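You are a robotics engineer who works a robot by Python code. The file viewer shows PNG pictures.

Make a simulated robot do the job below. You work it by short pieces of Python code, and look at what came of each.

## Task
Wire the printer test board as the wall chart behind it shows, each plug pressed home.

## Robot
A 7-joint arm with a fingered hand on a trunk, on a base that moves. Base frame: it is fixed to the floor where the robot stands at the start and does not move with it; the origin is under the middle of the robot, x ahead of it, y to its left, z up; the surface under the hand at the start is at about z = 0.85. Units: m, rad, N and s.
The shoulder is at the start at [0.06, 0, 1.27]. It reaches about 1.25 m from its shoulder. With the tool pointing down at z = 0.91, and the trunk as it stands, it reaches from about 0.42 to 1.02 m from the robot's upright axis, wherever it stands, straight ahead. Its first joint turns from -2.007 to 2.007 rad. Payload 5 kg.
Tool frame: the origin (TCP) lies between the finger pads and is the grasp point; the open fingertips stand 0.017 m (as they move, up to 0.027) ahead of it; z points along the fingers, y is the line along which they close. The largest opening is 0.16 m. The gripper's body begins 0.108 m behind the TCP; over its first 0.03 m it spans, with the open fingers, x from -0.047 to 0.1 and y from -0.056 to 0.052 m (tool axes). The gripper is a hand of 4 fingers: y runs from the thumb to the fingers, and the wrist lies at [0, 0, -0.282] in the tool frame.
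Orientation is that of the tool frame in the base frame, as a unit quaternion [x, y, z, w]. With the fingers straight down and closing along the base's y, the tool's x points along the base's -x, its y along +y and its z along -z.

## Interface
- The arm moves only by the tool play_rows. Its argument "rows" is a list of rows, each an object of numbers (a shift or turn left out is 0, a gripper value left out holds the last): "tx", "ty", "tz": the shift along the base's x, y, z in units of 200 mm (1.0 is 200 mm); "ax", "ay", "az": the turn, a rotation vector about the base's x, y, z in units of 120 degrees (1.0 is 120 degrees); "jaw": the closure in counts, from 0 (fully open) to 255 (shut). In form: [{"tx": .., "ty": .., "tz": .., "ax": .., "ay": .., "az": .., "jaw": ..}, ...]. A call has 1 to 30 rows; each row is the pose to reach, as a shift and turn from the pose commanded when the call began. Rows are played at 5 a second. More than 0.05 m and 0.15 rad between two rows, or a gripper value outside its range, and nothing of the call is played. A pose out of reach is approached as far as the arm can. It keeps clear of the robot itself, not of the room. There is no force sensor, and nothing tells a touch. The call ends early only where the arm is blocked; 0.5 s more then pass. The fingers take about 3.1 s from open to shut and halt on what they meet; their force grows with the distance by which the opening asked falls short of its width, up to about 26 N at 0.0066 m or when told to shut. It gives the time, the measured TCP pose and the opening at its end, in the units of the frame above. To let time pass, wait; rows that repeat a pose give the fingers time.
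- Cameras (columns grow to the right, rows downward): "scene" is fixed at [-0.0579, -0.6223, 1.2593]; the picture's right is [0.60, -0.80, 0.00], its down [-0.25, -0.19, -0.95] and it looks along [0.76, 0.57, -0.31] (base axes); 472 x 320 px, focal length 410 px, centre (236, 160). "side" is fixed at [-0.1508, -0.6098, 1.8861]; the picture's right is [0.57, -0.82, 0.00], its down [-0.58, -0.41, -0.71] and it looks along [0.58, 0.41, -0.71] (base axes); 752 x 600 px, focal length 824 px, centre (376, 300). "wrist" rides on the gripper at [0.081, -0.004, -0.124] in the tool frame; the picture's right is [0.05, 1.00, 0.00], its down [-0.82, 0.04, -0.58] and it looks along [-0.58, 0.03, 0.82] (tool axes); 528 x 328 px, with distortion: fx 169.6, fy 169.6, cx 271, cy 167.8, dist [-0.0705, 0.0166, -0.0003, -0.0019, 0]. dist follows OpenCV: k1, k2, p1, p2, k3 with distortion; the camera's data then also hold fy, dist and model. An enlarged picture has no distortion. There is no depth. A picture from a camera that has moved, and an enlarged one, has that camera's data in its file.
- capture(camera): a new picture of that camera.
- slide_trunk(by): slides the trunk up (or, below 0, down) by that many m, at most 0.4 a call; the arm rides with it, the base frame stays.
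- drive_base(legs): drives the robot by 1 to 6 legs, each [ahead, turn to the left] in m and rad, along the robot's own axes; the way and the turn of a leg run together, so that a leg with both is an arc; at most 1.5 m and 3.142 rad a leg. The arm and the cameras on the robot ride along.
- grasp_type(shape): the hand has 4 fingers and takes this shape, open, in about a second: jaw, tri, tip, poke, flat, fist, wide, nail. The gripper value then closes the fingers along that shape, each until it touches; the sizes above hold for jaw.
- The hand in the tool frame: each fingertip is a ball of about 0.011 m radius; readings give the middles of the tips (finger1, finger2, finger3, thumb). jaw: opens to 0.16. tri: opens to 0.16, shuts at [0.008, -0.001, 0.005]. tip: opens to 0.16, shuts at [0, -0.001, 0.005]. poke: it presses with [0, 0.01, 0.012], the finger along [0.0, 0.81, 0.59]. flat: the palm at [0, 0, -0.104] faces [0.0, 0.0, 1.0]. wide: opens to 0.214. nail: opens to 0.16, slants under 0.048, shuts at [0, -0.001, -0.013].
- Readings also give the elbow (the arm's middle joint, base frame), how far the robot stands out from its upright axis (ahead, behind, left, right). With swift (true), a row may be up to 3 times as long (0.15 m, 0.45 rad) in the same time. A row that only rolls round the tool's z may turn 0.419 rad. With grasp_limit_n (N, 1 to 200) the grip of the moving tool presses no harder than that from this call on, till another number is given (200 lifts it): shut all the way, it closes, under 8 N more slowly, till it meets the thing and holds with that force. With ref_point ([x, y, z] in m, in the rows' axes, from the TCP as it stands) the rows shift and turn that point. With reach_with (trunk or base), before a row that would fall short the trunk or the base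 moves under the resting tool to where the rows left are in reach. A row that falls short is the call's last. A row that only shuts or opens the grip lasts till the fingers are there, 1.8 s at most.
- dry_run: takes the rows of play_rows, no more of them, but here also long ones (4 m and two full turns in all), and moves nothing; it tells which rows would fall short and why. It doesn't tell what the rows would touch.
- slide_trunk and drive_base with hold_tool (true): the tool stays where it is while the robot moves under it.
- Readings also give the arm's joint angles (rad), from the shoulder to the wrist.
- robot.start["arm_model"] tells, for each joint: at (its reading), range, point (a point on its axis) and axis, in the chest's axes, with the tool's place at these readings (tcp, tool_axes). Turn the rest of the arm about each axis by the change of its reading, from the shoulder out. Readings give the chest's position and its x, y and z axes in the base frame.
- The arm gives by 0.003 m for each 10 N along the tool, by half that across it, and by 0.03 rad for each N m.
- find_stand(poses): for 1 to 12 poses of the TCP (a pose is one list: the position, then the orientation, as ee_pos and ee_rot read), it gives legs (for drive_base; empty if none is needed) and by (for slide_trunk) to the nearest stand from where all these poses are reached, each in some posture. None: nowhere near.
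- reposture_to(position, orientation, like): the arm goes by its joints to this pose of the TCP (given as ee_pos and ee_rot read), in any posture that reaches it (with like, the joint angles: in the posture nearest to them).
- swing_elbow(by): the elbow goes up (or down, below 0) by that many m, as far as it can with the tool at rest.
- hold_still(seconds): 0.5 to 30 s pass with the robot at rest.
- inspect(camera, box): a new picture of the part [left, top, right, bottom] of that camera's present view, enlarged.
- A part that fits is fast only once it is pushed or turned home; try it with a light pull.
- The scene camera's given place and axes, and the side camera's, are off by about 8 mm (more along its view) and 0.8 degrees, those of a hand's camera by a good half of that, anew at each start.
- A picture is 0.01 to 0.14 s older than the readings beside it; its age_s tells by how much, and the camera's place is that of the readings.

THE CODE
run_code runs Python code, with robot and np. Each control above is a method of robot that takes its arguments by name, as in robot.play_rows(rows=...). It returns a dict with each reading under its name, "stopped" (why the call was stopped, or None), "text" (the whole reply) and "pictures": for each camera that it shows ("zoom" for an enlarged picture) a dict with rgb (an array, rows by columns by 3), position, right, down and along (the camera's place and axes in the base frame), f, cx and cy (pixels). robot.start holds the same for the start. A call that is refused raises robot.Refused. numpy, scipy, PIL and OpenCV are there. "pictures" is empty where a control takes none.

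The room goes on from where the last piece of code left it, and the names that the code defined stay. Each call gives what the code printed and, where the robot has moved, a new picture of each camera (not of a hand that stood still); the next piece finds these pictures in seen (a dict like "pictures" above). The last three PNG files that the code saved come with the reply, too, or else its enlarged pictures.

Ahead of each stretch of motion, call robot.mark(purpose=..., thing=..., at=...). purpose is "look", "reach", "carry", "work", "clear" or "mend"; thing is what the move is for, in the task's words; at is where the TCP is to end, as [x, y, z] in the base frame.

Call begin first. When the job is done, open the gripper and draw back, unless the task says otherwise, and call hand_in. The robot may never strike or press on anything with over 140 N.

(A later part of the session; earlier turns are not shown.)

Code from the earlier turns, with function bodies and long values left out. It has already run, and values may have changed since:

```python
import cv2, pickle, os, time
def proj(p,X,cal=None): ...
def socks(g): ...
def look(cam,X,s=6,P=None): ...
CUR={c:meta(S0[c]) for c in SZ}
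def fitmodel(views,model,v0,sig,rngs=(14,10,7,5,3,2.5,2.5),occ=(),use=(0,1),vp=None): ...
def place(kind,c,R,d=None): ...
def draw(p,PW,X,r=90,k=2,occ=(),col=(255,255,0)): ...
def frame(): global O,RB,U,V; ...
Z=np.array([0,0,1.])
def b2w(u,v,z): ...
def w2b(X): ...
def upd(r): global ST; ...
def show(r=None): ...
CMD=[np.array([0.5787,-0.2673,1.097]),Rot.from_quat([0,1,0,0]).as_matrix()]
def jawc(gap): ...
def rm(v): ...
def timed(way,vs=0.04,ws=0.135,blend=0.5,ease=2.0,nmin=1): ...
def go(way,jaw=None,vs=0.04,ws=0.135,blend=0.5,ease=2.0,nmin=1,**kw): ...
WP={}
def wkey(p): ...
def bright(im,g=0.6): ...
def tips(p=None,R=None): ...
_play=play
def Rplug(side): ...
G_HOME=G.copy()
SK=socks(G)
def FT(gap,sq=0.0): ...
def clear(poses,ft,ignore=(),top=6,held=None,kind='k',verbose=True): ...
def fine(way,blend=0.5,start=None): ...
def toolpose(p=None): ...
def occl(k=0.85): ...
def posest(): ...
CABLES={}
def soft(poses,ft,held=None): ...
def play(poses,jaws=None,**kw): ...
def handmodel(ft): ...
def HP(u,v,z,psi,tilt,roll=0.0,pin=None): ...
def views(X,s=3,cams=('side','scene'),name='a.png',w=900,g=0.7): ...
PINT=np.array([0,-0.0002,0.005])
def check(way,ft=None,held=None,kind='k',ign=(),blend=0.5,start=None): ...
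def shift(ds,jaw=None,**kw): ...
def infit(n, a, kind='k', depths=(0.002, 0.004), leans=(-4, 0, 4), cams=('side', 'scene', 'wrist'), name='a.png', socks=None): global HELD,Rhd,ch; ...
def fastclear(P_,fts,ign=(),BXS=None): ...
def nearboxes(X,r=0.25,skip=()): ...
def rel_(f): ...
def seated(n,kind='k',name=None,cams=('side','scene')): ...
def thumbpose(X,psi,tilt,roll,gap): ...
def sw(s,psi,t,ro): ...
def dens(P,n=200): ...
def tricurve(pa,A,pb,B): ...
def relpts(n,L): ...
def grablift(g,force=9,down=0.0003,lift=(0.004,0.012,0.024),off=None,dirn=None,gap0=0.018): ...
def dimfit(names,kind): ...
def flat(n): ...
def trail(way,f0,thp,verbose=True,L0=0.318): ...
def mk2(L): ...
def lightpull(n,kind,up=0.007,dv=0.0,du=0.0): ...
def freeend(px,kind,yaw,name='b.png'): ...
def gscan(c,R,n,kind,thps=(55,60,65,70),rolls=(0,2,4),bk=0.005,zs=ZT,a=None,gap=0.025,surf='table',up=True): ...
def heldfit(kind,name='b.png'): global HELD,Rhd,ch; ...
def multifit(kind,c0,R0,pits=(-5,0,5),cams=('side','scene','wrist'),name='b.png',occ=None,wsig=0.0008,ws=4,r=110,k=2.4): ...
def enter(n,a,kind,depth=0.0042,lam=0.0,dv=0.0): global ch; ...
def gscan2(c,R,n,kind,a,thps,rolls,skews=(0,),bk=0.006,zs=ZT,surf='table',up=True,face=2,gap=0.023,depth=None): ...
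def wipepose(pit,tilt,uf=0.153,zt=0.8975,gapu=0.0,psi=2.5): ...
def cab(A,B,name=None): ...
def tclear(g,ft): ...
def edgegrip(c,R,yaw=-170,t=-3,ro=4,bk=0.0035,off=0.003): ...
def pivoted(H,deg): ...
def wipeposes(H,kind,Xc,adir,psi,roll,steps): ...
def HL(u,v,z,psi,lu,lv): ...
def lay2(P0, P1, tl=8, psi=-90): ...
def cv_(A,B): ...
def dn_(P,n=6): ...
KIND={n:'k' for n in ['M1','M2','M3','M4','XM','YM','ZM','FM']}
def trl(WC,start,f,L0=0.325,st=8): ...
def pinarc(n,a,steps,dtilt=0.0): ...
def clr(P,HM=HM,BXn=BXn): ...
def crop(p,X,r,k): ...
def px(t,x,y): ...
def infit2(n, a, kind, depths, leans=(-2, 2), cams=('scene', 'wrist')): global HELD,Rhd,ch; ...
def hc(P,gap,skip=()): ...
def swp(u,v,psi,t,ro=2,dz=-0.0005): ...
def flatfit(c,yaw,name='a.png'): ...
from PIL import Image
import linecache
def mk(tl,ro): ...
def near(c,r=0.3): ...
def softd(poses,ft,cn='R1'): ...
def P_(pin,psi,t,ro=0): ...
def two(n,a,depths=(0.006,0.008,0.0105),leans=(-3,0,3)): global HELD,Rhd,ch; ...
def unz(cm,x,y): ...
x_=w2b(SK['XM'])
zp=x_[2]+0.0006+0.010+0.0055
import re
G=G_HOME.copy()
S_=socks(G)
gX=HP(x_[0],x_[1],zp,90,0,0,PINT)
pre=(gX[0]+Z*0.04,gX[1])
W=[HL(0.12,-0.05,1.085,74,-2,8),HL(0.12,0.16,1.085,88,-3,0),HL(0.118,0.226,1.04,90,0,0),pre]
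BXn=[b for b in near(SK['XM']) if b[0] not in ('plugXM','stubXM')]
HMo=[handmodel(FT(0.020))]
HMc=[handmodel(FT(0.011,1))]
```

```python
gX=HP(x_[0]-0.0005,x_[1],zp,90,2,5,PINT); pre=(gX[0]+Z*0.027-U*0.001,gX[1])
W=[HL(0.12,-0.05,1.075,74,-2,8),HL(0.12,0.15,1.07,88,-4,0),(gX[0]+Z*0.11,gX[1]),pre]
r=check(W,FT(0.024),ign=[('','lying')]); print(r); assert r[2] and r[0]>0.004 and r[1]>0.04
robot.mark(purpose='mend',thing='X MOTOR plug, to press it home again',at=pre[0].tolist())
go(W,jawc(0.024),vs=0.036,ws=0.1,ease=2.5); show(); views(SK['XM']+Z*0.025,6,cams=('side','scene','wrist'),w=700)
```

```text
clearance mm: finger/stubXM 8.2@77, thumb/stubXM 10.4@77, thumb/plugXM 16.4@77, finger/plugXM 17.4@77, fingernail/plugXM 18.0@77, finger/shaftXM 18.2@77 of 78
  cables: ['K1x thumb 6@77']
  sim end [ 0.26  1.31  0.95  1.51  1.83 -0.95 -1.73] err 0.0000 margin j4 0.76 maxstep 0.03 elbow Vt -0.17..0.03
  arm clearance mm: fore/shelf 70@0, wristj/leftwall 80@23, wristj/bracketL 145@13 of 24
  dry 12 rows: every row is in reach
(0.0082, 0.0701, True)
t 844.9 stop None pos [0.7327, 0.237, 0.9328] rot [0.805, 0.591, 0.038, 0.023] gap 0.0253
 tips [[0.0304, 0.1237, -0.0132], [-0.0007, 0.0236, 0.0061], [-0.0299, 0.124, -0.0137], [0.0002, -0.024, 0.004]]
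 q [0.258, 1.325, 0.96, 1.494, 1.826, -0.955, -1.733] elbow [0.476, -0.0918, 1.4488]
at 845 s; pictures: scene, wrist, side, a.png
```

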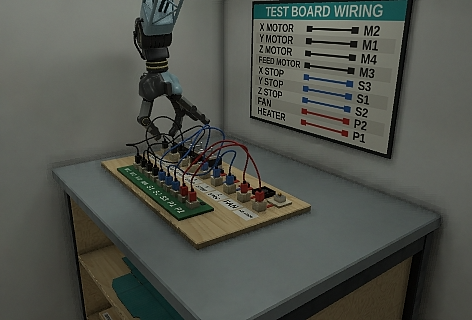

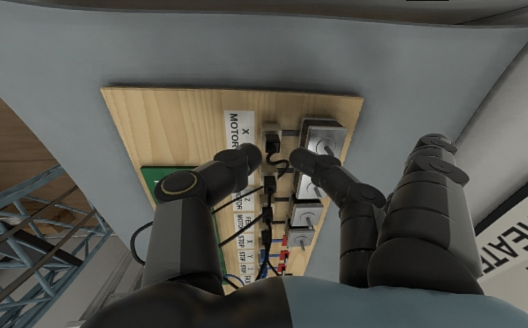

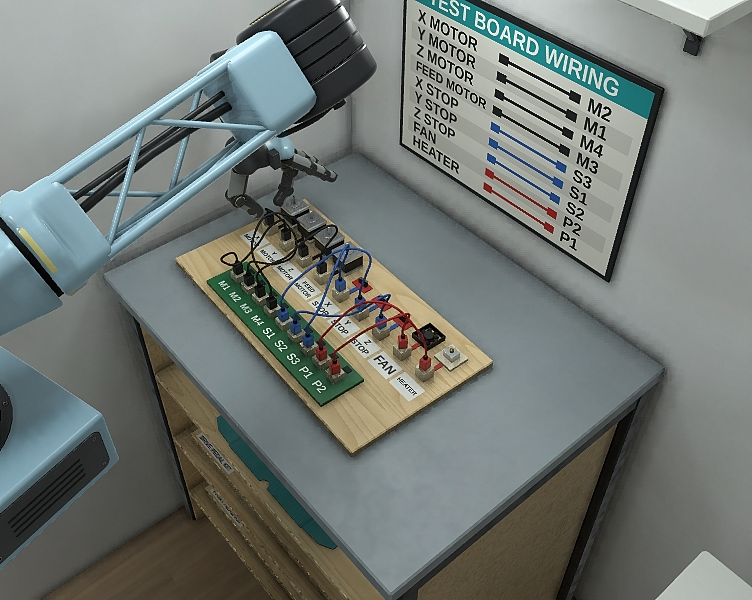

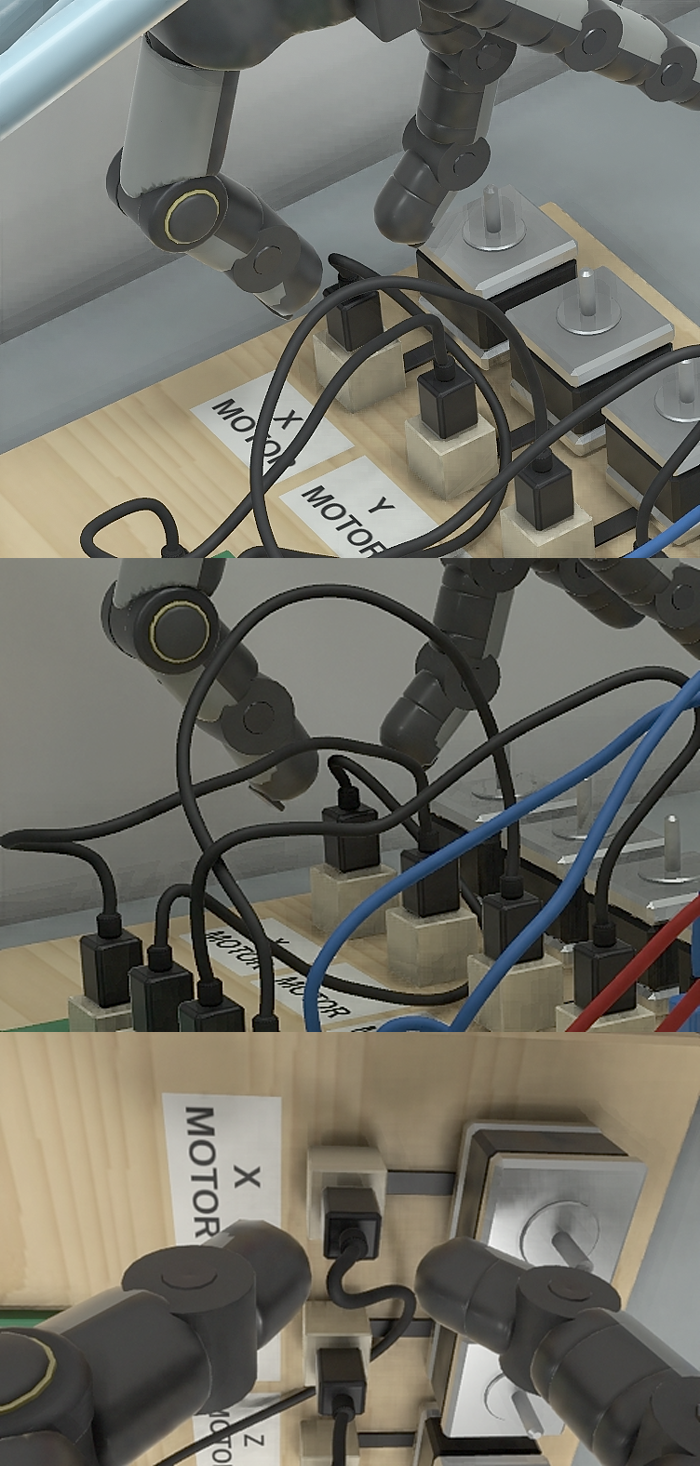

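```python
RX=Rplug(V); cX=SK['XM']+Z*0.0106
occ=occl(); vs=[look(cm,cX,6) for cm in ('side','scene','wrist')]; key=wkey(CUR['wrist']); w0=WP.get(key,np.zeros(6)).copy()
def m(w):
    WP[key]=w0+np.r_[w[6:9],0,0,0]; return place('k',cX+w[:3],rm(w[3:6])@RX)
w,sd,inl=fitmodel(vs,m,np.zeros(9),[.0004,.0004,.0004,.03,.03,.02]+[0.002]*3,(12,8,5,3,2.5,2.5),occ=occ,use=(0,2)); PW=m(w); cX=cX+w[:3]; RX=rm(w[3:6])@RX
print(((cX-SK['XM'])@RB*1e3).round(1),np.degrees(-RX[:,0]@RB)[:2].round(1),(w[6:]@RB*1e3).round(1),inl)
Image.fromarray(np.hstack([bright(draw(p,PW,cX,110,2.4,occ),0.6) for p in vs])).save('a.png')
print('tips rel socket',((tips()[[1,3]]-SK['XM'])@RB*1e3).round(1)); print('cam-based off',((toolpose()[0]-CMD[0])@RB*1e3).round(1),'posest',(posest()@RB*1e3).round(1))
```

```text
[-0.1  0.2 10.6] [-1.4 -0.5] [-2.3  0.6 -1.4] [(72, 0.69), (44, 0.91), (139, 0.66)]
tips rel socket [[ 23.8  -0.8  44. ]
 [-23.8   0.1  42.2]]
cam-based off [ 1.5 -0.1  0.1] posest [ 1.8  1.3 -0.8]
at 845 s; pictures: a.png
```

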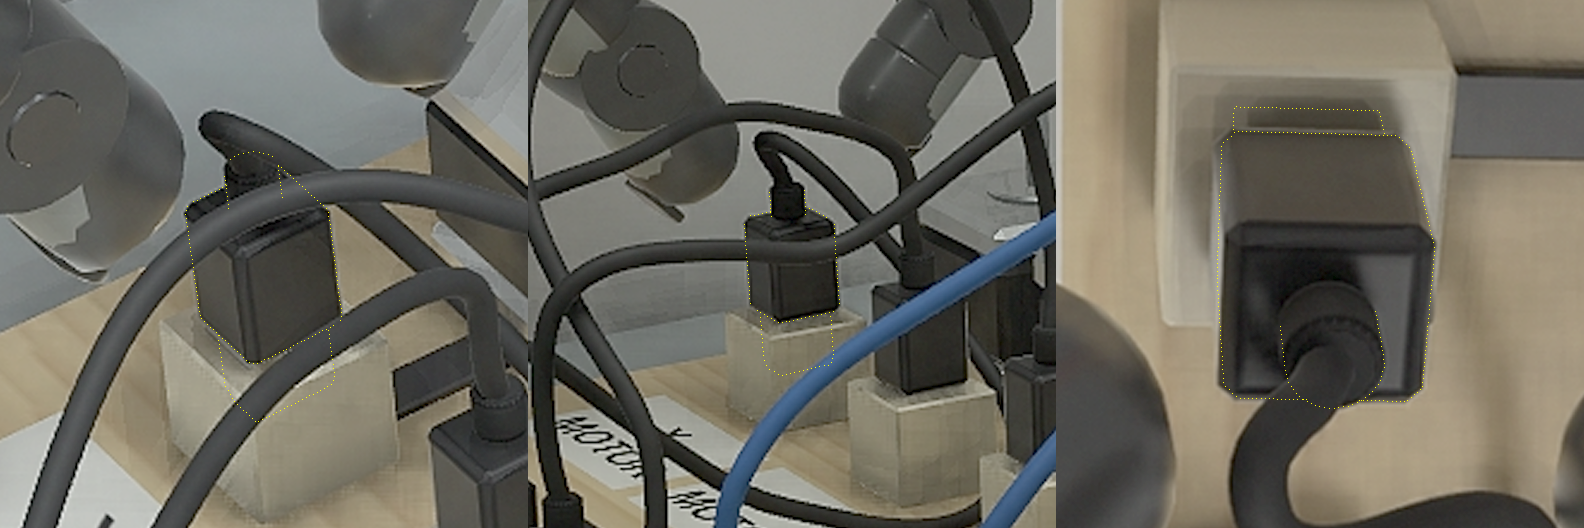

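```python
robot.mark(purpose='mend',thing='press the X MOTOR plug home again',at=(CMD[0]-Z*0.034).tolist())
p0,R0=CMD[0].copy(),CMD[1].copy(); P2_=lambda u,v,z:(p0+RB@np.array([u,v,z])*1e-3,R0)
_play([P2_(-0.3,0.3,-4),P2_(-0.7,0.5,-12),P2_(-0.8,0.5,-20),P2_(-0.8,0.5,-25),P2_(-0.7,0.5,-26.3)],jawc(0.020))
play([P2_(-0.5,0.5,-26.3),P2_(-0.3,0.5,-26.4),P2_(0,0.5,-26.6)],255,grasp_limit_n=20); show()
h,im=seated('XM','k'); print('tips rel socket',((tips()[[1,3]]-SK['XM'])@RB*1e3).round(1)); views(SK['XM']+Z*0.015,6,cams=('side','scene','wrist'),w=700)
```

```text
t 848.0 stop None pos [0.7316, 0.2344, 0.9069] rot [0.805, 0.591, 0.039, 0.024] gap 0.0096
 tips [[0.0305, 0.1027, 0.0007], [0.0001, 0.015, 0.0066], [-0.0301, 0.1034, 0.0012], [-0.0001, -0.0164, 0.0044]]
 q [0.25, 1.354, 0.939, 1.484, 1.801, -0.932, -1.723] elbow [0.4791, -0.0876, 1.4326]
  XM   proud 0.9 mm, foot off [-0.2  0.3], top leans u -3.6 v -2.1 deg [(47, 0.74), (31, 0.9)]
tips rel socket [[ 16.4  -0.9  16.7]
 [-15.1  -1.2  16.2]]
at 848 s; pictures: scene, wrist, side, a.png
```

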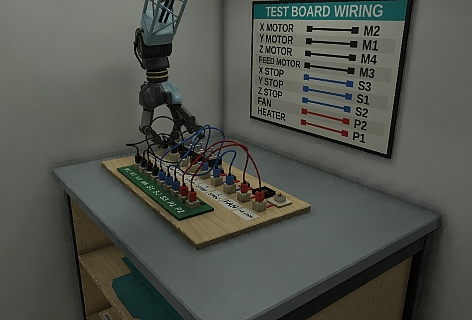

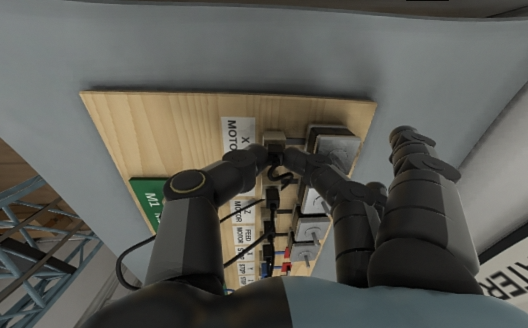

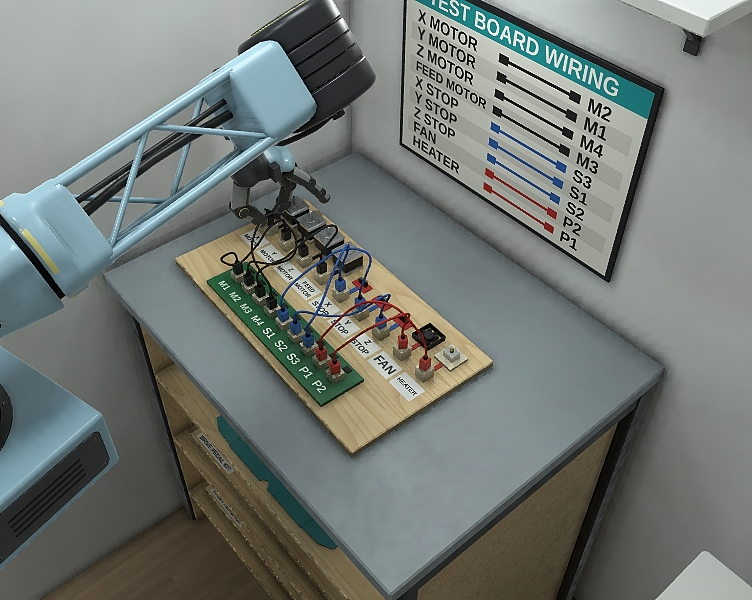

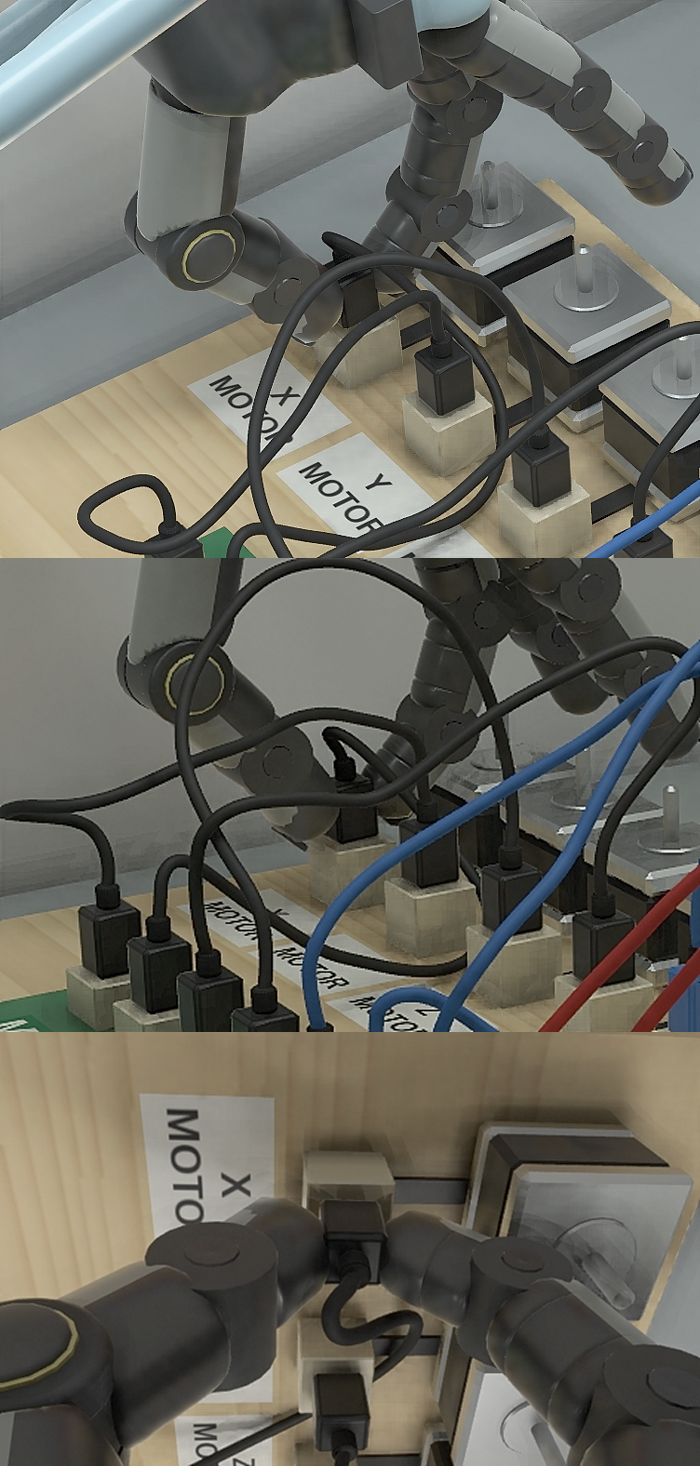

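```python
shift([(0.5,0.2,-0.6),(1.1,0.5,-2.2),(1.5,0.7,-4.4),(1.7,0.8,-6.4),(1.7,0.8,-7.6)],255,grasp_limit_n=21); show(); print((posest()@RB*1e3).round(1))
h,im=seated('XM','k'); Image.fromarray(im).save('b.png')
ch,Rhd=cX,RX
def xmfit():
    occ=occl(); vs=[look(cm,SK['XM']+Z*0.011,6) for cm in ('side','scene','wrist')]; key=wkey(CUR['wrist']); w0=WP.get(key,np.zeros(6)).copy(); c0=SK['XM']+Z*0.0102; R0=Rplug(V)
    def m(w):
        WP[key]=w0+np.r_[w[6:9],0,0,0]; return place('k',c0+w[:3],rm(w[3:6])@R0)
    w,sd,inl=fitmodel(vs,m,np.zeros(9),[.0005,.0005,.001,.05,.05,.02]+[0.002]*3,(10,7,5,3,2.5,2.5),occ=occ,use=(0,2)); PW=m(w); c_=c0+w[:3]; R_=rm(w[3:6])@R0
    print('  centre',((c_-SK['XM'])@RB*1e3).round(1),'leans',np.degrees(-R_[:,0]@RB)[:2].round(1),inl,'tips',((tips()[[1,3]]-SK['XM'])@RB*1e3).round(1).tolist())
    Image.fromarray(np.hstack([bright(draw(p,[PW[0],PW[0],PW[2]],c_,90,3,occ),0.55) for p in vs])).save('a.png'); WP[key]=w0
xmfit()
```

```text
t 849.2 stop None pos [0.7322, 0.2358, 0.9054] rot [0.805, 0.591, 0.039, 0.024] gap 0.0099
 tips [[0.0302, 0.1006, 0.0031], [0.0001, 0.015, 0.0066], [-0.0304, 0.0994, 0.0026], [0.0001, -0.0174, 0.0033]]
 q [0.246, 1.36, 0.937, 1.473, 1.803, -0.934, -1.726] elbow [0.4807, -0.0882, 1.4295]
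[ 0.4 -0.9  5.8]
  XM   proud 0.5 mm, foot off [0.2 0.5], top leans u -1.6 v 0.3 deg [(49, 0.82), (31, 0.9)]
  centre [-0.1  0.6 10.4] leans [-0.6  2.4] [(55, 0.76), (35, 0.8), (135, 0.53)] tips [[15.0, 0.0, 15.6], [-17.5, -0.0, 16.2]]
at 849 s; pictures: scene, wrist, side, b.png, a.png
```

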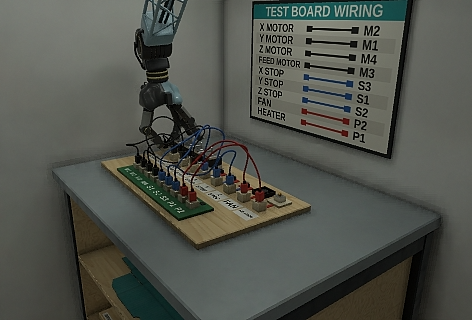

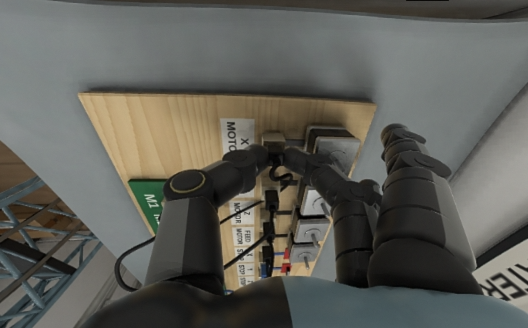

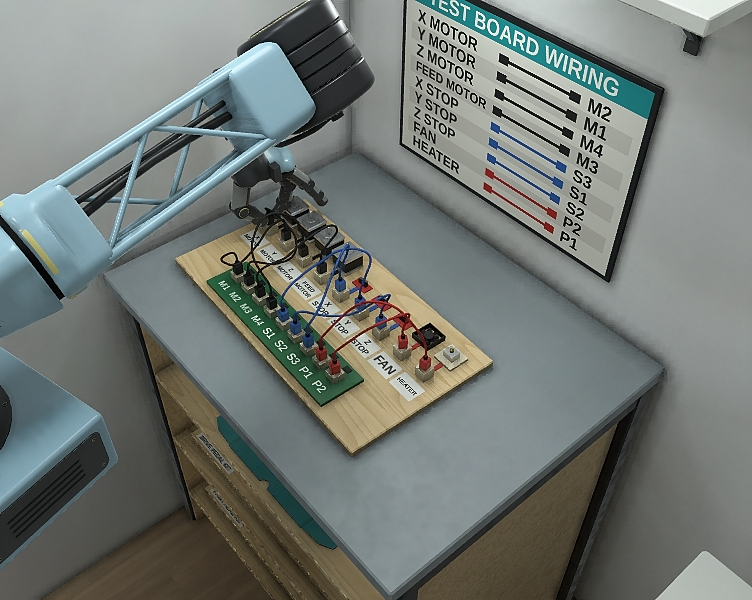

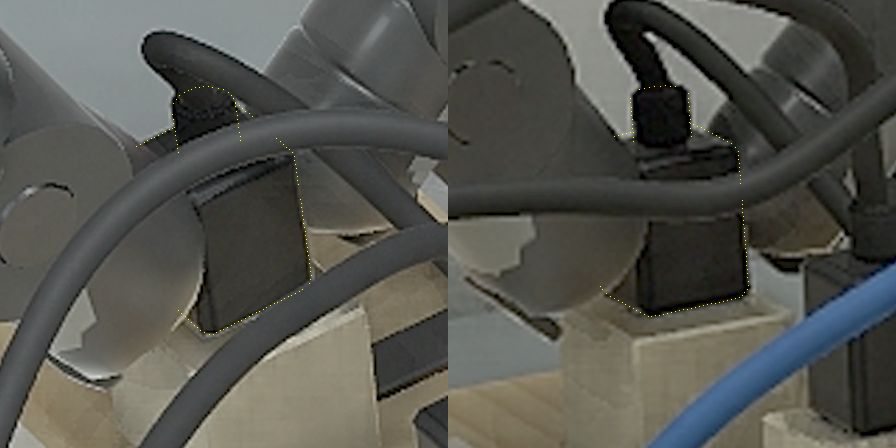

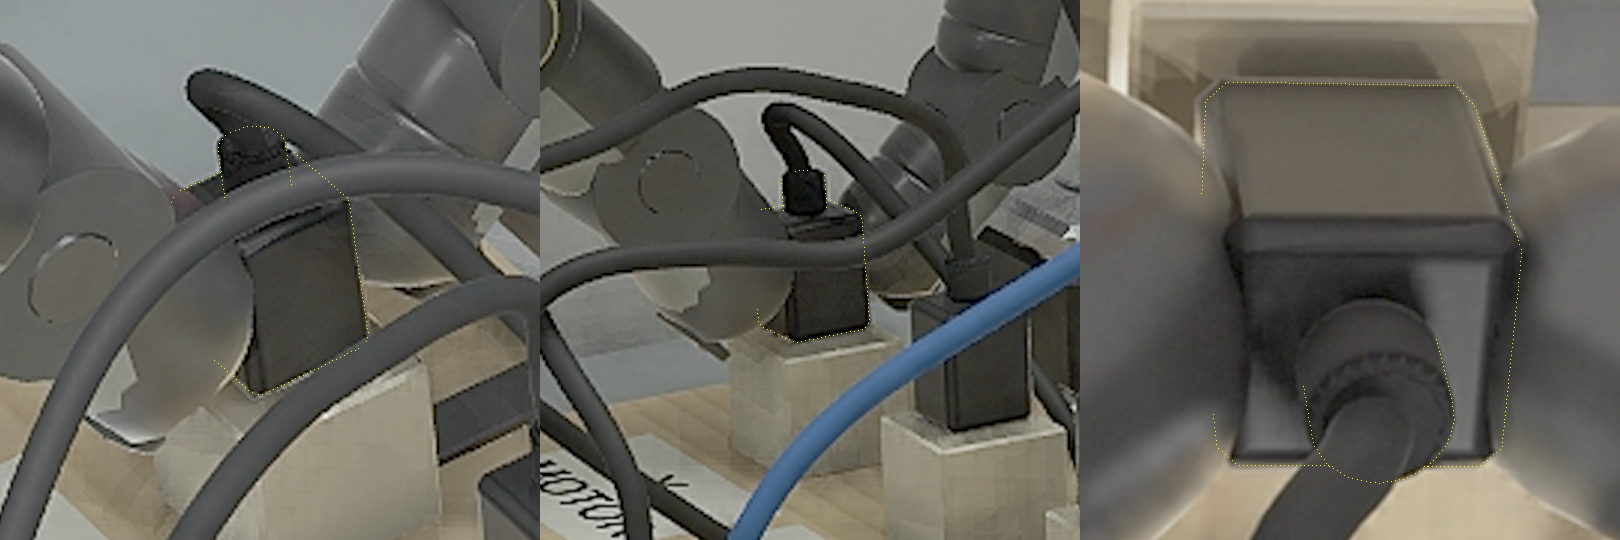

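```python
ft=np.array(ST['fingertips']); pa_=(CMD[0]+RB@np.array([-0.5,-0.3,6.2])*1e-3,CMD[1]); clear([pa_],ft,top=10,ignore=[('','lying'),('','plugXM'),('','stubXM')])
views(b2w(0.18,0.215,0.91),6,cams=('side','scene'),w=900,g=0.6)
v=look('wrist',b2w(0.19,0.22,0.905),3); Image.fromarray(cv2.resize(bright(v['rgb'],0.6),None,fx=2,fy=2,interpolation=cv2.INTER_CUBIC)).save('b.png')
```

```text
clearance mm: finger/motorXM 2.5@0, fingerDIP/motorXM 2.8@0, fingernail/sockXM 3.9@0, thumb/sockXM 4.4@0, fingermid/motorXM 4.9@0, finger/sockXM 5.0@0, fingermid/shaftXM 5.7@0, fingerDIP/shaftXM 8.9@0, finger/shaftXM 9.4@0, thumbnail/sockXM 9.6@0 of 1
at 849 s; pictures: a.png, b.png
```

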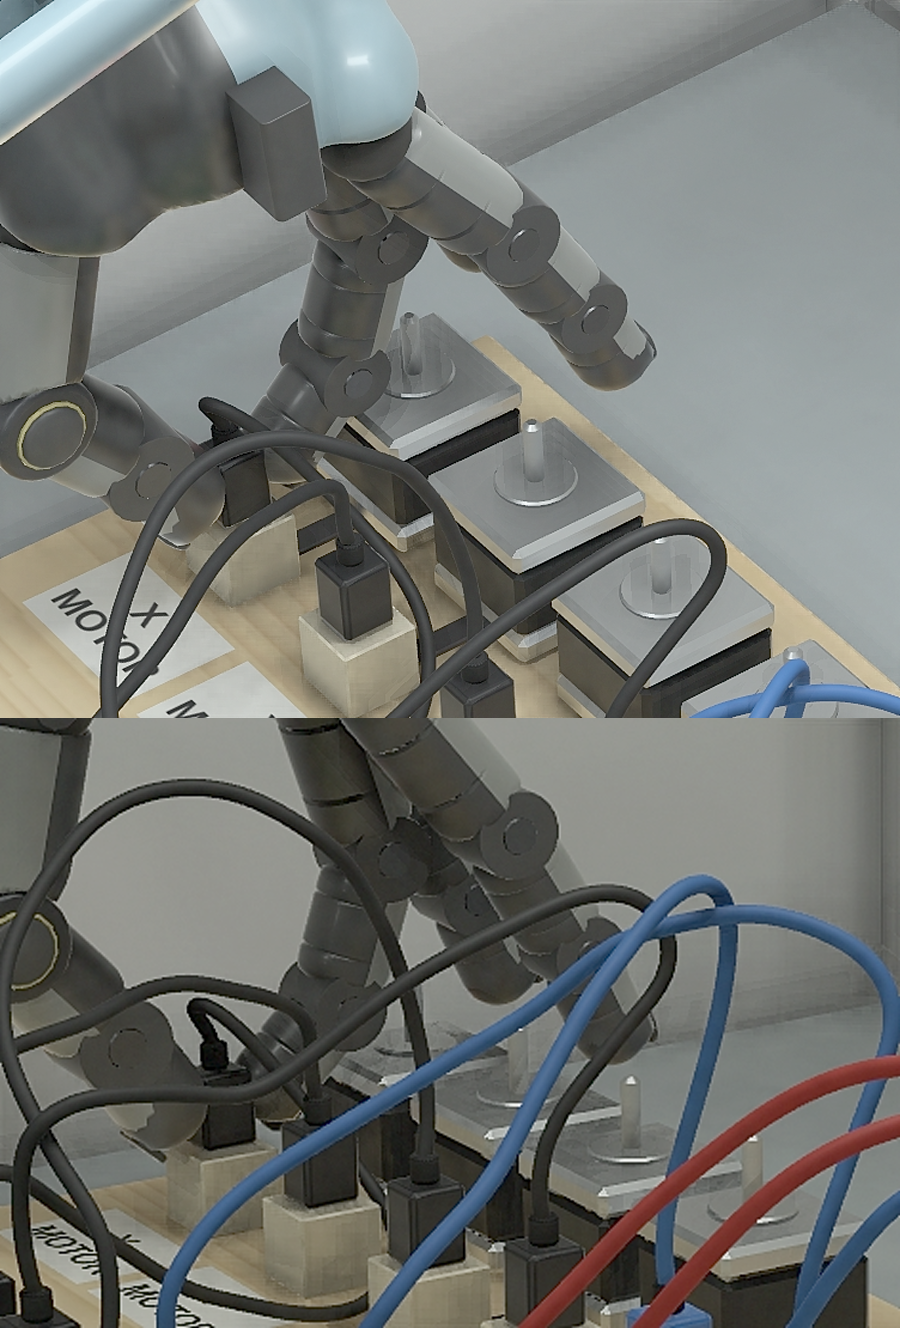

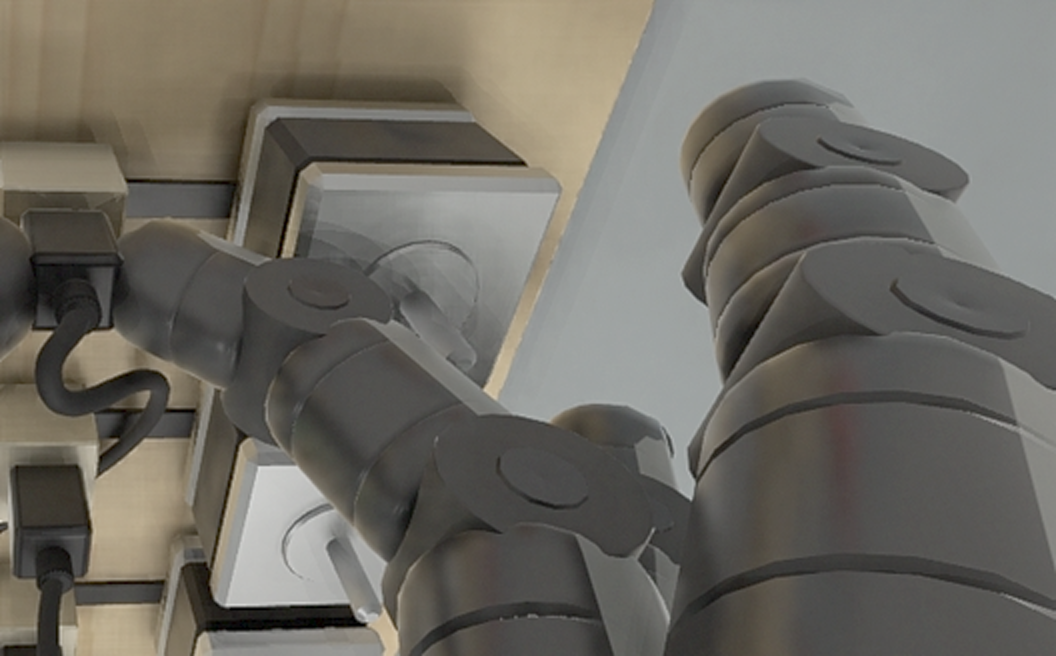

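```python
shift([(0.8,-0.2,-0.5),(1.7,-0.5,-1.4),(2.2,-0.6,-2.2),(2.2,-0.6,-2.4)],255,grasp_limit_n=24); show(); print((posest()@RB*1e3).round(1))
h,im=seated('XM','k'); Image.fromarray(im).save('b.png'); xmfit(); seated('YM','k'); seated('HEAT','r');
```

```text
t 850.1 stop None pos [0.7323, 0.2365, 0.9044] rot [0.805, 0.592, 0.038, 0.023] gap 0.0121
 tips [[0.0302, 0.1006, 0.0031], [0.0004, 0.0136, 0.0056], [-0.0304, 0.0994, 0.0026], [0.0001, -0.0174, 0.0033]]
 q [0.246, 1.363, 0.937, 1.47, 1.803, -0.934, -1.733] elbow [0.4789, -0.087, 1.4287]
[-1.2 -0.5  7. ]
  XM   proud 0.3 mm, foot off [0.3 0.4], top leans u -0.3 v -0.8 deg [(41, 0.68), (28, 0.96)]
  centre [ 0.3  0.4 10.3] leans [-3.  -0.8] [(51, 0.59), (33, 0.61), (129, 0.51)] tips [[15.0, 1.3, 17.5], [-16.1, 0.9, 17.2]]
  YM   proud -0.1 mm, foot off [ 0.3 -0.2], top leans u 0.5 v 1.9 deg [(75, 0.91), (50, 0.7)]
  HEAT proud 0.0 mm, foot off [0.3 0.2], top leans u -2.3 v -2.4 deg [(84, 0.99), (67, 0.96)]
at 850 s; pictures: scene, wrist, side, b.png, a.png
```

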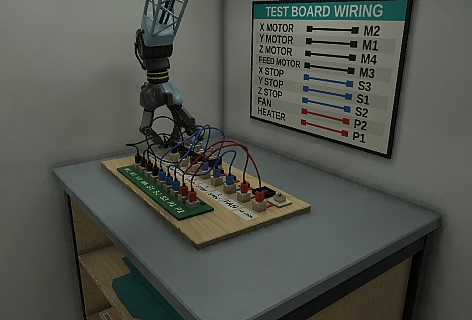

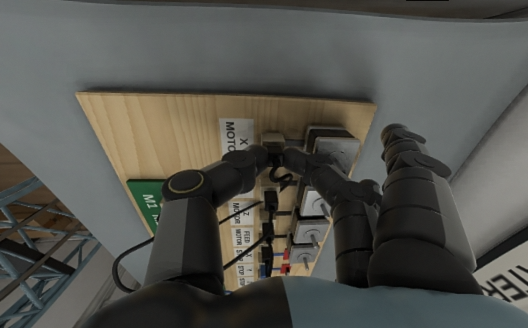

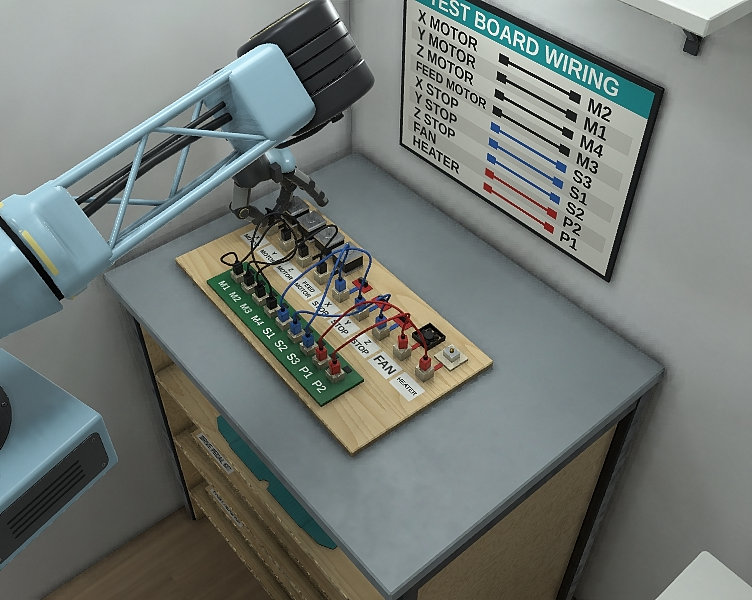

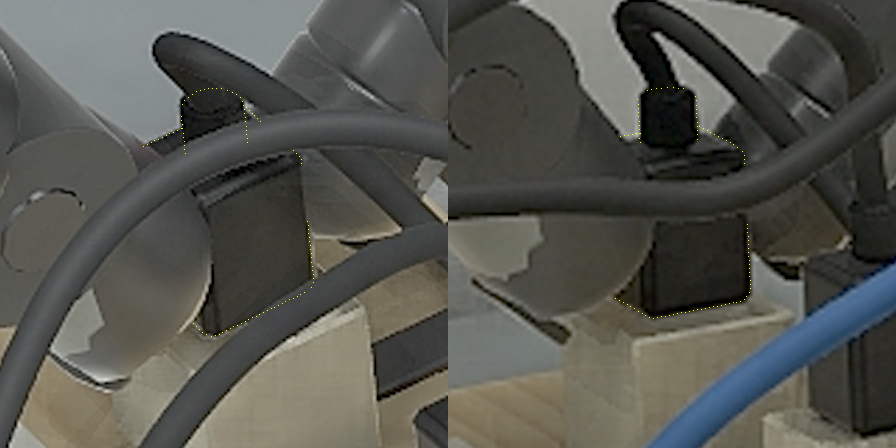

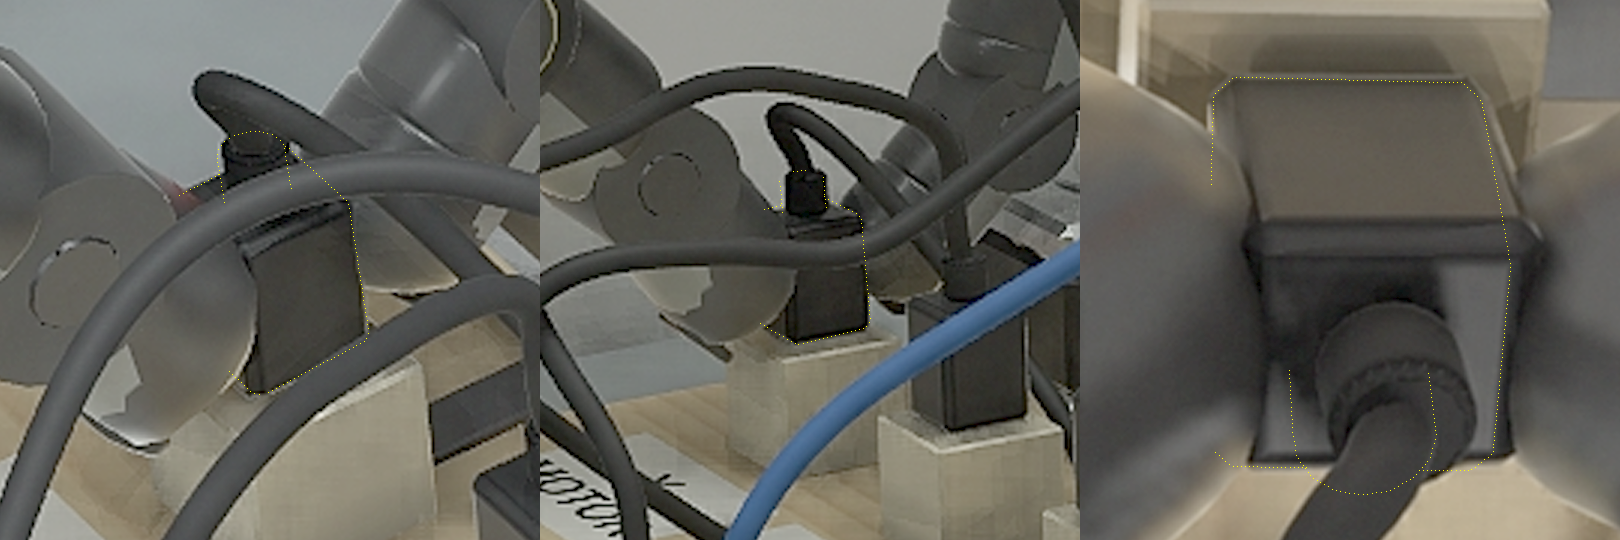

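```python
T=[]
for n in ('XM','YM','M2'):
    row=[]
    for cm,r_ in (('scene',30),('side',42)):
        X0=SK[n]+RB@np.array([-0.004,-0.008,0.0]); v=look(cm,X0,6); x=proj(v,X0)[0].astype(int); k_=600/(2*r_); x0,y0=x[0]-r_,x[1]-r_
        im=cv2.resize(bright(v['rgb'],0.65)[y0:y0+2*r_,x0:x0+2*r_],(600,600),interpolation=cv2.INTER_CUBIC).copy()
        for hw,hv_,col in ((0.011,0.011,(0,255,0)),(0.0073,0.0067,(255,255,0))):
            pts=np.vstack([np.linspace([-hw,hv_,0],[-hw,-hv_,0],8),np.linspace([-hw,-hv_,0],[hw,-hv_,0],8)])
            for q in proj(v,SK[n]+pts@RB.T): cv2.circle(im,(int((q[0]-x0+0.5)*k_),int((q[1]-y0+0.5)*k_)),2,col,-1)
        row.append(im)
    T.append(np.vstack(row))
Image.fromarray(np.hstack(T)).save('a.png')
```

```text
at 850 s; pictures: a.png
```

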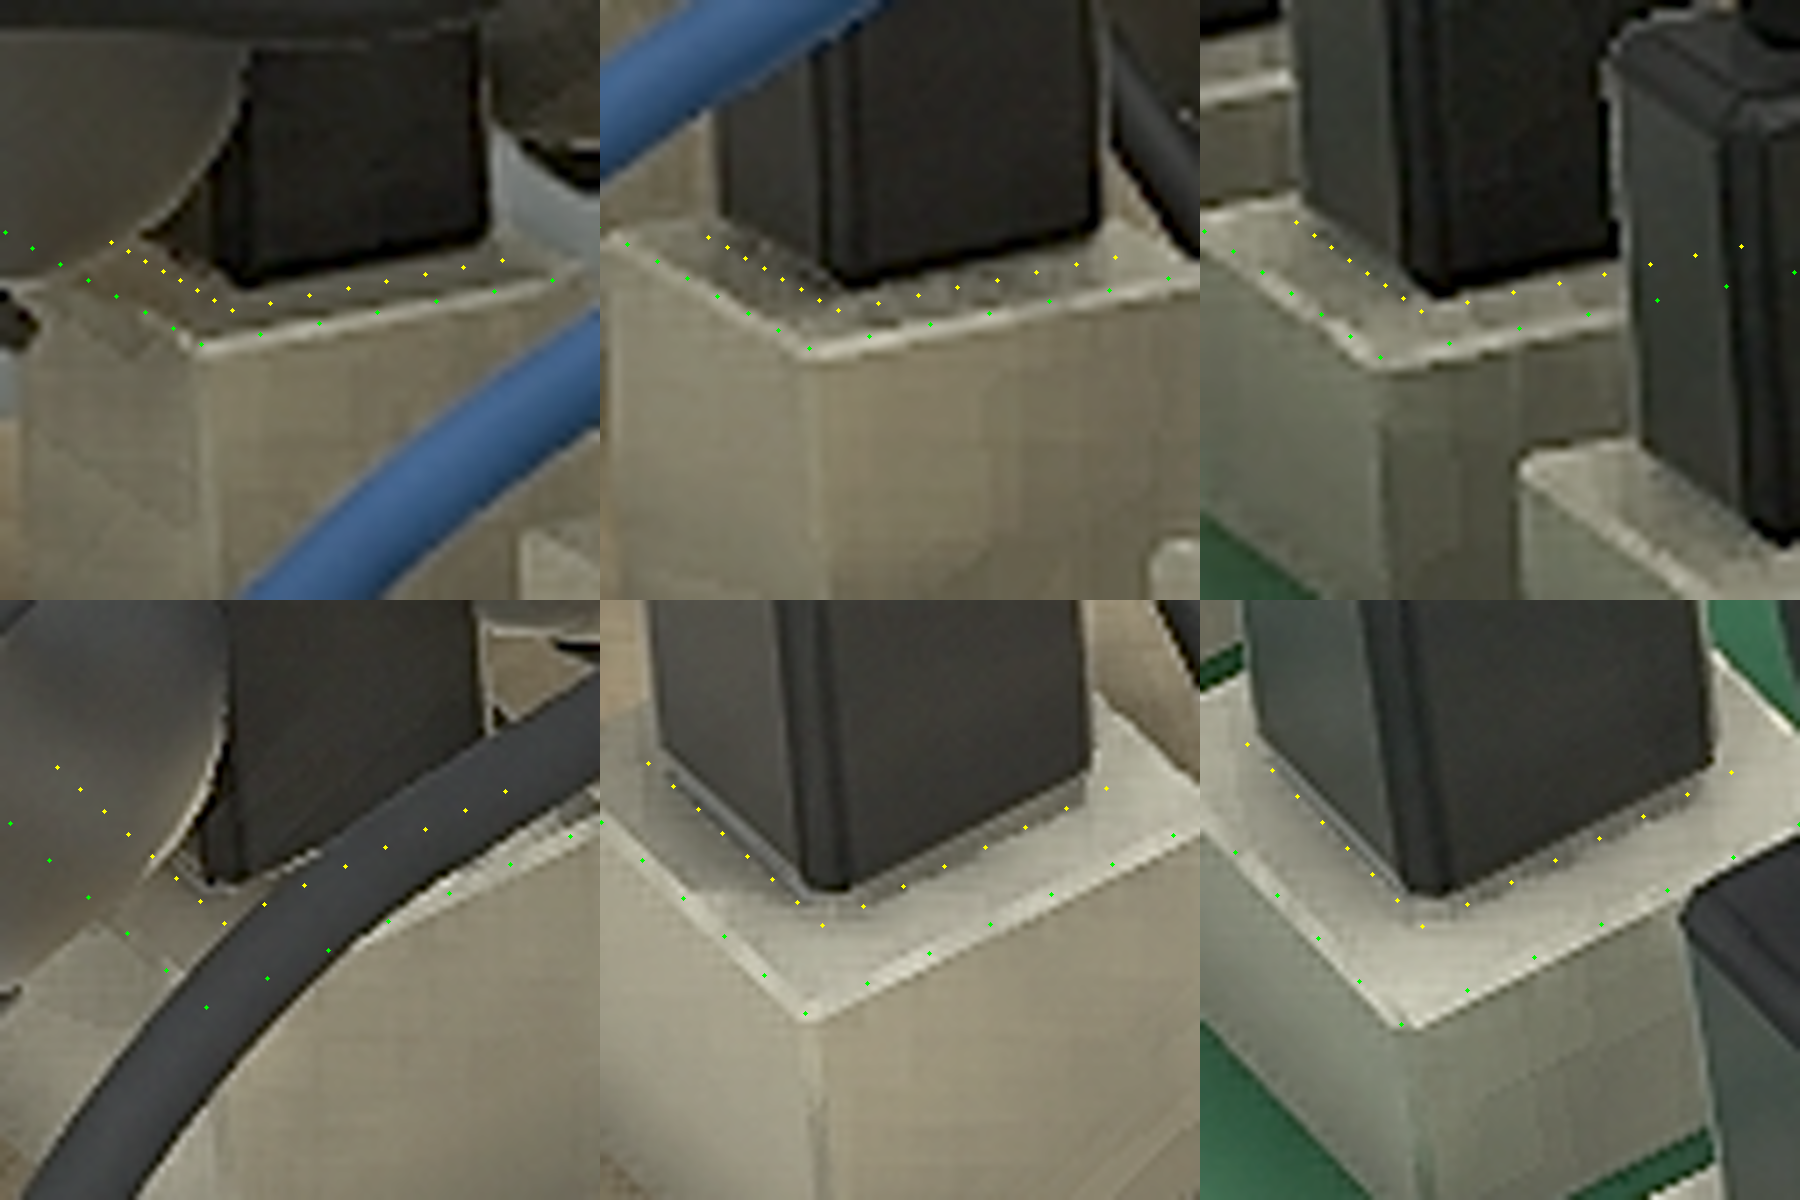

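```python
p0,R0=CMD[0].copy(),CMD[1].copy(); P2_=lambda u,v,z:(p0+RB@np.array([u,v,z])*1e-3,R0)
robot.mark(purpose='work',thing='light pull on the X MOTOR plug',at=(p0+Z*0.0105).tolist())
_play([P2_(-1.4,0,1.8),P2_(-2.2,-0.1,4.3),P2_(-2.4,-0.2,6.5)]); play([P2_(-2.4,-0.2,z) for z in (7.6,9.0,10.1,10.5)],255,grasp_limit_n=2); show(); print((posest()@RB*1e3).round(1))
h,im=seated('XM','k'); Image.fromarray(im).save('b.png')
p1_=CMD[0].copy()
W=[(p1_+Z*0.11,R0),HL(0.05,0.215,1.08,84,-2,-2),HL(-0.15,0.16,1.12,62,0,0)]
r=check(W,FT(0.021),ign=[('','lying')]); print(r); clear(fine(W[1:],0.5,start=W[0])[12:],np.array([[0.03,0.124,-0.014],[0,0.091,0.006],[-0.03,0.124,-0.014],[0,-0.093,0.004]]),ignore=[('','lying')])
```

```text
t 852.2 stop None pos [0.7316, 0.2344, 0.9076] rot [0.805, 0.591, 0.038, 0.023] gap 0.0086
 tips [[0.0293, 0.1048, -0.0004], [-0.0006, 0.0163, 0.0075], [-0.0297, 0.1059, -0.0011], [0.0003, -0.0195, 0.0038]]
 q [0.25, 1.356, 0.941, 1.478, 1.805, -0.934, -1.728] elbow [0.4771, -0.0839, 1.432]
[ 0.9 -0.3 -0.5]
  XM   proud 0.0 mm, foot off [0.3 0.1], top leans u 0.1 v 1.2 deg [(54, 0.63), (33, 0.88)]
  clearance mm: thumb/plugXM 3.1@0, finger/plugXM 3.9@0, fingermid/shaftXM 4.8@0, finger/shaftXM 5.3@0, finger/motorXM 5.9@0, thumb/stubXM 7.3@0 of 69
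  cables: ['K1x thumb 3@2']
  sim end [ 0.41  0.84  1.17  2.16  2.1  -0.91 -0.94] err 0.0000 margin j4 0.41 maxstep 0.06 elbow Vt -0.02..0.03
  arm clearance mm: wristj/leftwall 79@0, fore/shelf 102@6, wristj/bracketL 163@4 of 21
  dry 11 rows: every row is in reach
(0.0031, 0.0786, True)
  clearance mm:  of 39
at 852 s; pictures: scene, wrist, side, b.png
```

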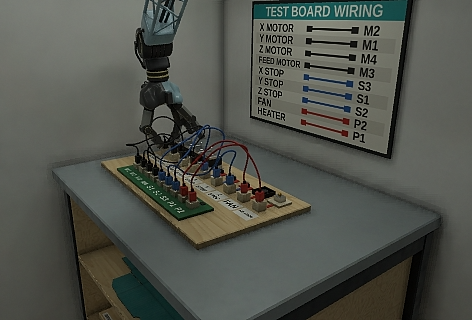

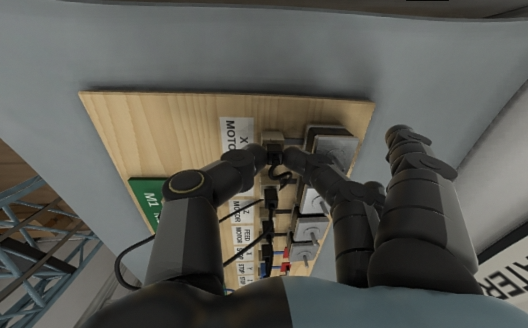

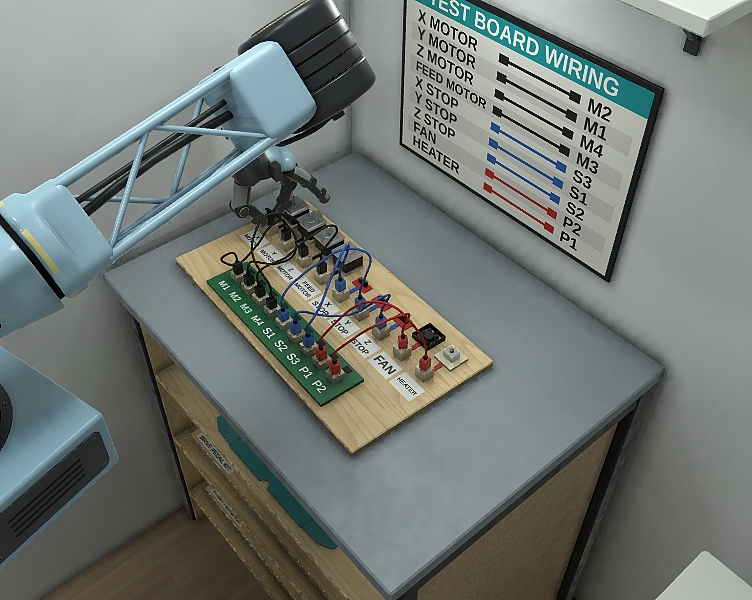

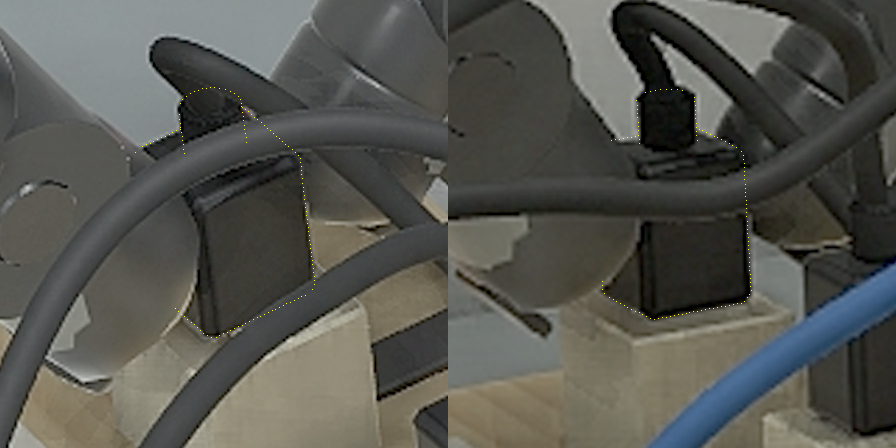

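```python
robot.mark(purpose='clear',thing='X MOTOR plug and the test board',at=W[-1][0].tolist())
W[0]=(p1_+Z*0.11-U*0.002,R0)
ps=timed([(p1_,R0)]+W,0.028,0.1,0.5,2.5); js=[]
for p,R in ps:
    h_=p[2]-p1_[2]; js.append(jawc(0.022) if h_<0.06 else max(0.0,js[-1]-26))
print(len(ps),np.round(js))
play([(p1_,R0),(p1_-U*0.0003,R0)]+ps,[jawc(0.022)]*2+js); show()
res={n:seated(n,KIND[n]) for n in ('M1','M2','M3','M4','S1','S2','S3','P1','P2','XM','YM','ZM','FM','XS','YS','ZS','FAN','HEAT')}
views(b2w(0.07,0.0,0.93),2.2,w=1300,name='a.png')
```

```text
18 [220. 220. 220. 194. 168. 142. 116.  90.  64.  38.  12.   0.   0.   0.   0.   0.   0.   0.]
t 857.7 stop None pos [0.4577, 0.2522, 1.125] rot [0.925, 0.379, 0.0, -0.001] gap 0.1514
 tips [[0.0302, 0.1246, -0.0137], [-0.0003, 0.0902, 0.0065], [-0.0306, 0.1248, -0.0157], [0.0004, -0.09, 0.004]]
 q [0.405, 0.838, 1.169, 2.155, 2.098, -0.911, -0.941] elbow [0.3579, -0.1141, 1.6713]
  M1   proud -0.2 mm, foot off [-0.1 -0.2], top leans u -0.4 v 0.2 deg [(76, 0.86), (38, 1.0)]
  M2   proud -0.2 mm, foot off [ 0.1 -0.2], top leans u -0.2 v -0.2 deg [(77, 0.96), (39, 0.92)]
  M3   proud 0.1 mm, foot off [-0.  -0.2], top leans u -1.7 v -1.6 deg [(75, 0.99), (41, 0.88)]
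  M4   proud -0.1 mm, foot off [ 0.  -0.1], top leans u -0.7 v -1.0 deg [(79, 0.97), (42, 0.9)]
  S1   proud -0.2 mm, foot off [0.  0.1], top leans u -0.6 v 1.0 deg [(83, 0.81), (46, 0.98)]
  S2   proud -0.2 mm, foot off [-0.1  0. ], top leans u -0.2 v 0.2 deg [(83, 0.92), (48, 1.0)]
  S3   proud -0.0 mm, foot off [-0.1  0.2], top leans u -2.2 v -1.4 deg [(81, 0.91), (52, 1.0)]
  P1   proud -0.2 mm, foot off [0.1 0.1], top leans u -0.6 v -0.5 deg [(83, 0.84), (56, 0.93)]
  P2   proud 0.1 mm, foot off [0. 0.], top leans u 0.0 v -0.6 deg [(83, 0.96), (66, 0.97)]
  XM   proud -0.1 mm, foot off [0.3 0.1], top leans u 0.3 v 1.8 deg [(73, 0.73), (44, 0.91)]
  YM   proud 0.0 mm, foot off [ 0.3 -0.1], top leans u 0.0 v 0.7 deg [(75, 0.96), (50, 0.78)]
  ZM   proud -0.1 mm, foot off [-0.3 -0.3], top leans u 0.1 v 0.1 deg [(74, 0.91), (51, 0.67)]
  FM   proud 0.0 mm, foot off [ 0.1 -0.3], top leans u 0.4 v -0.2 deg [(75, 0.85), (51, 0.88)]
  XS   proud -0.1 mm, foot off [-0.1  0. ], top leans u -0.4 v -1.0 deg [(78, 0.92), (55, 0.78)]
  YS   proud -0.2 mm, foot off [0.2 0.3], top leans u -1.2 v -2.2 deg [(78, 0.74), (58, 1.0)]
  ZS   proud -0.2 mm, foot off [0.4 0.1], top leans u 0.0 v -1.1 deg [(81, 0.89), (60, 0.88)]
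  FAN  proud -0.1 mm, foot off [ 0.  -0.2], top leans u 0.5 v -1.1 deg [(80, 0.96), (62, 0.87)]
  HEAT proud 0.0 mm, foot off [0.3 0.2], top leans u -2.3 v -2.3 deg [(84, 0.99), (67, 0.96)]
at 858 s; pictures: scene, wrist, side, a.png
```

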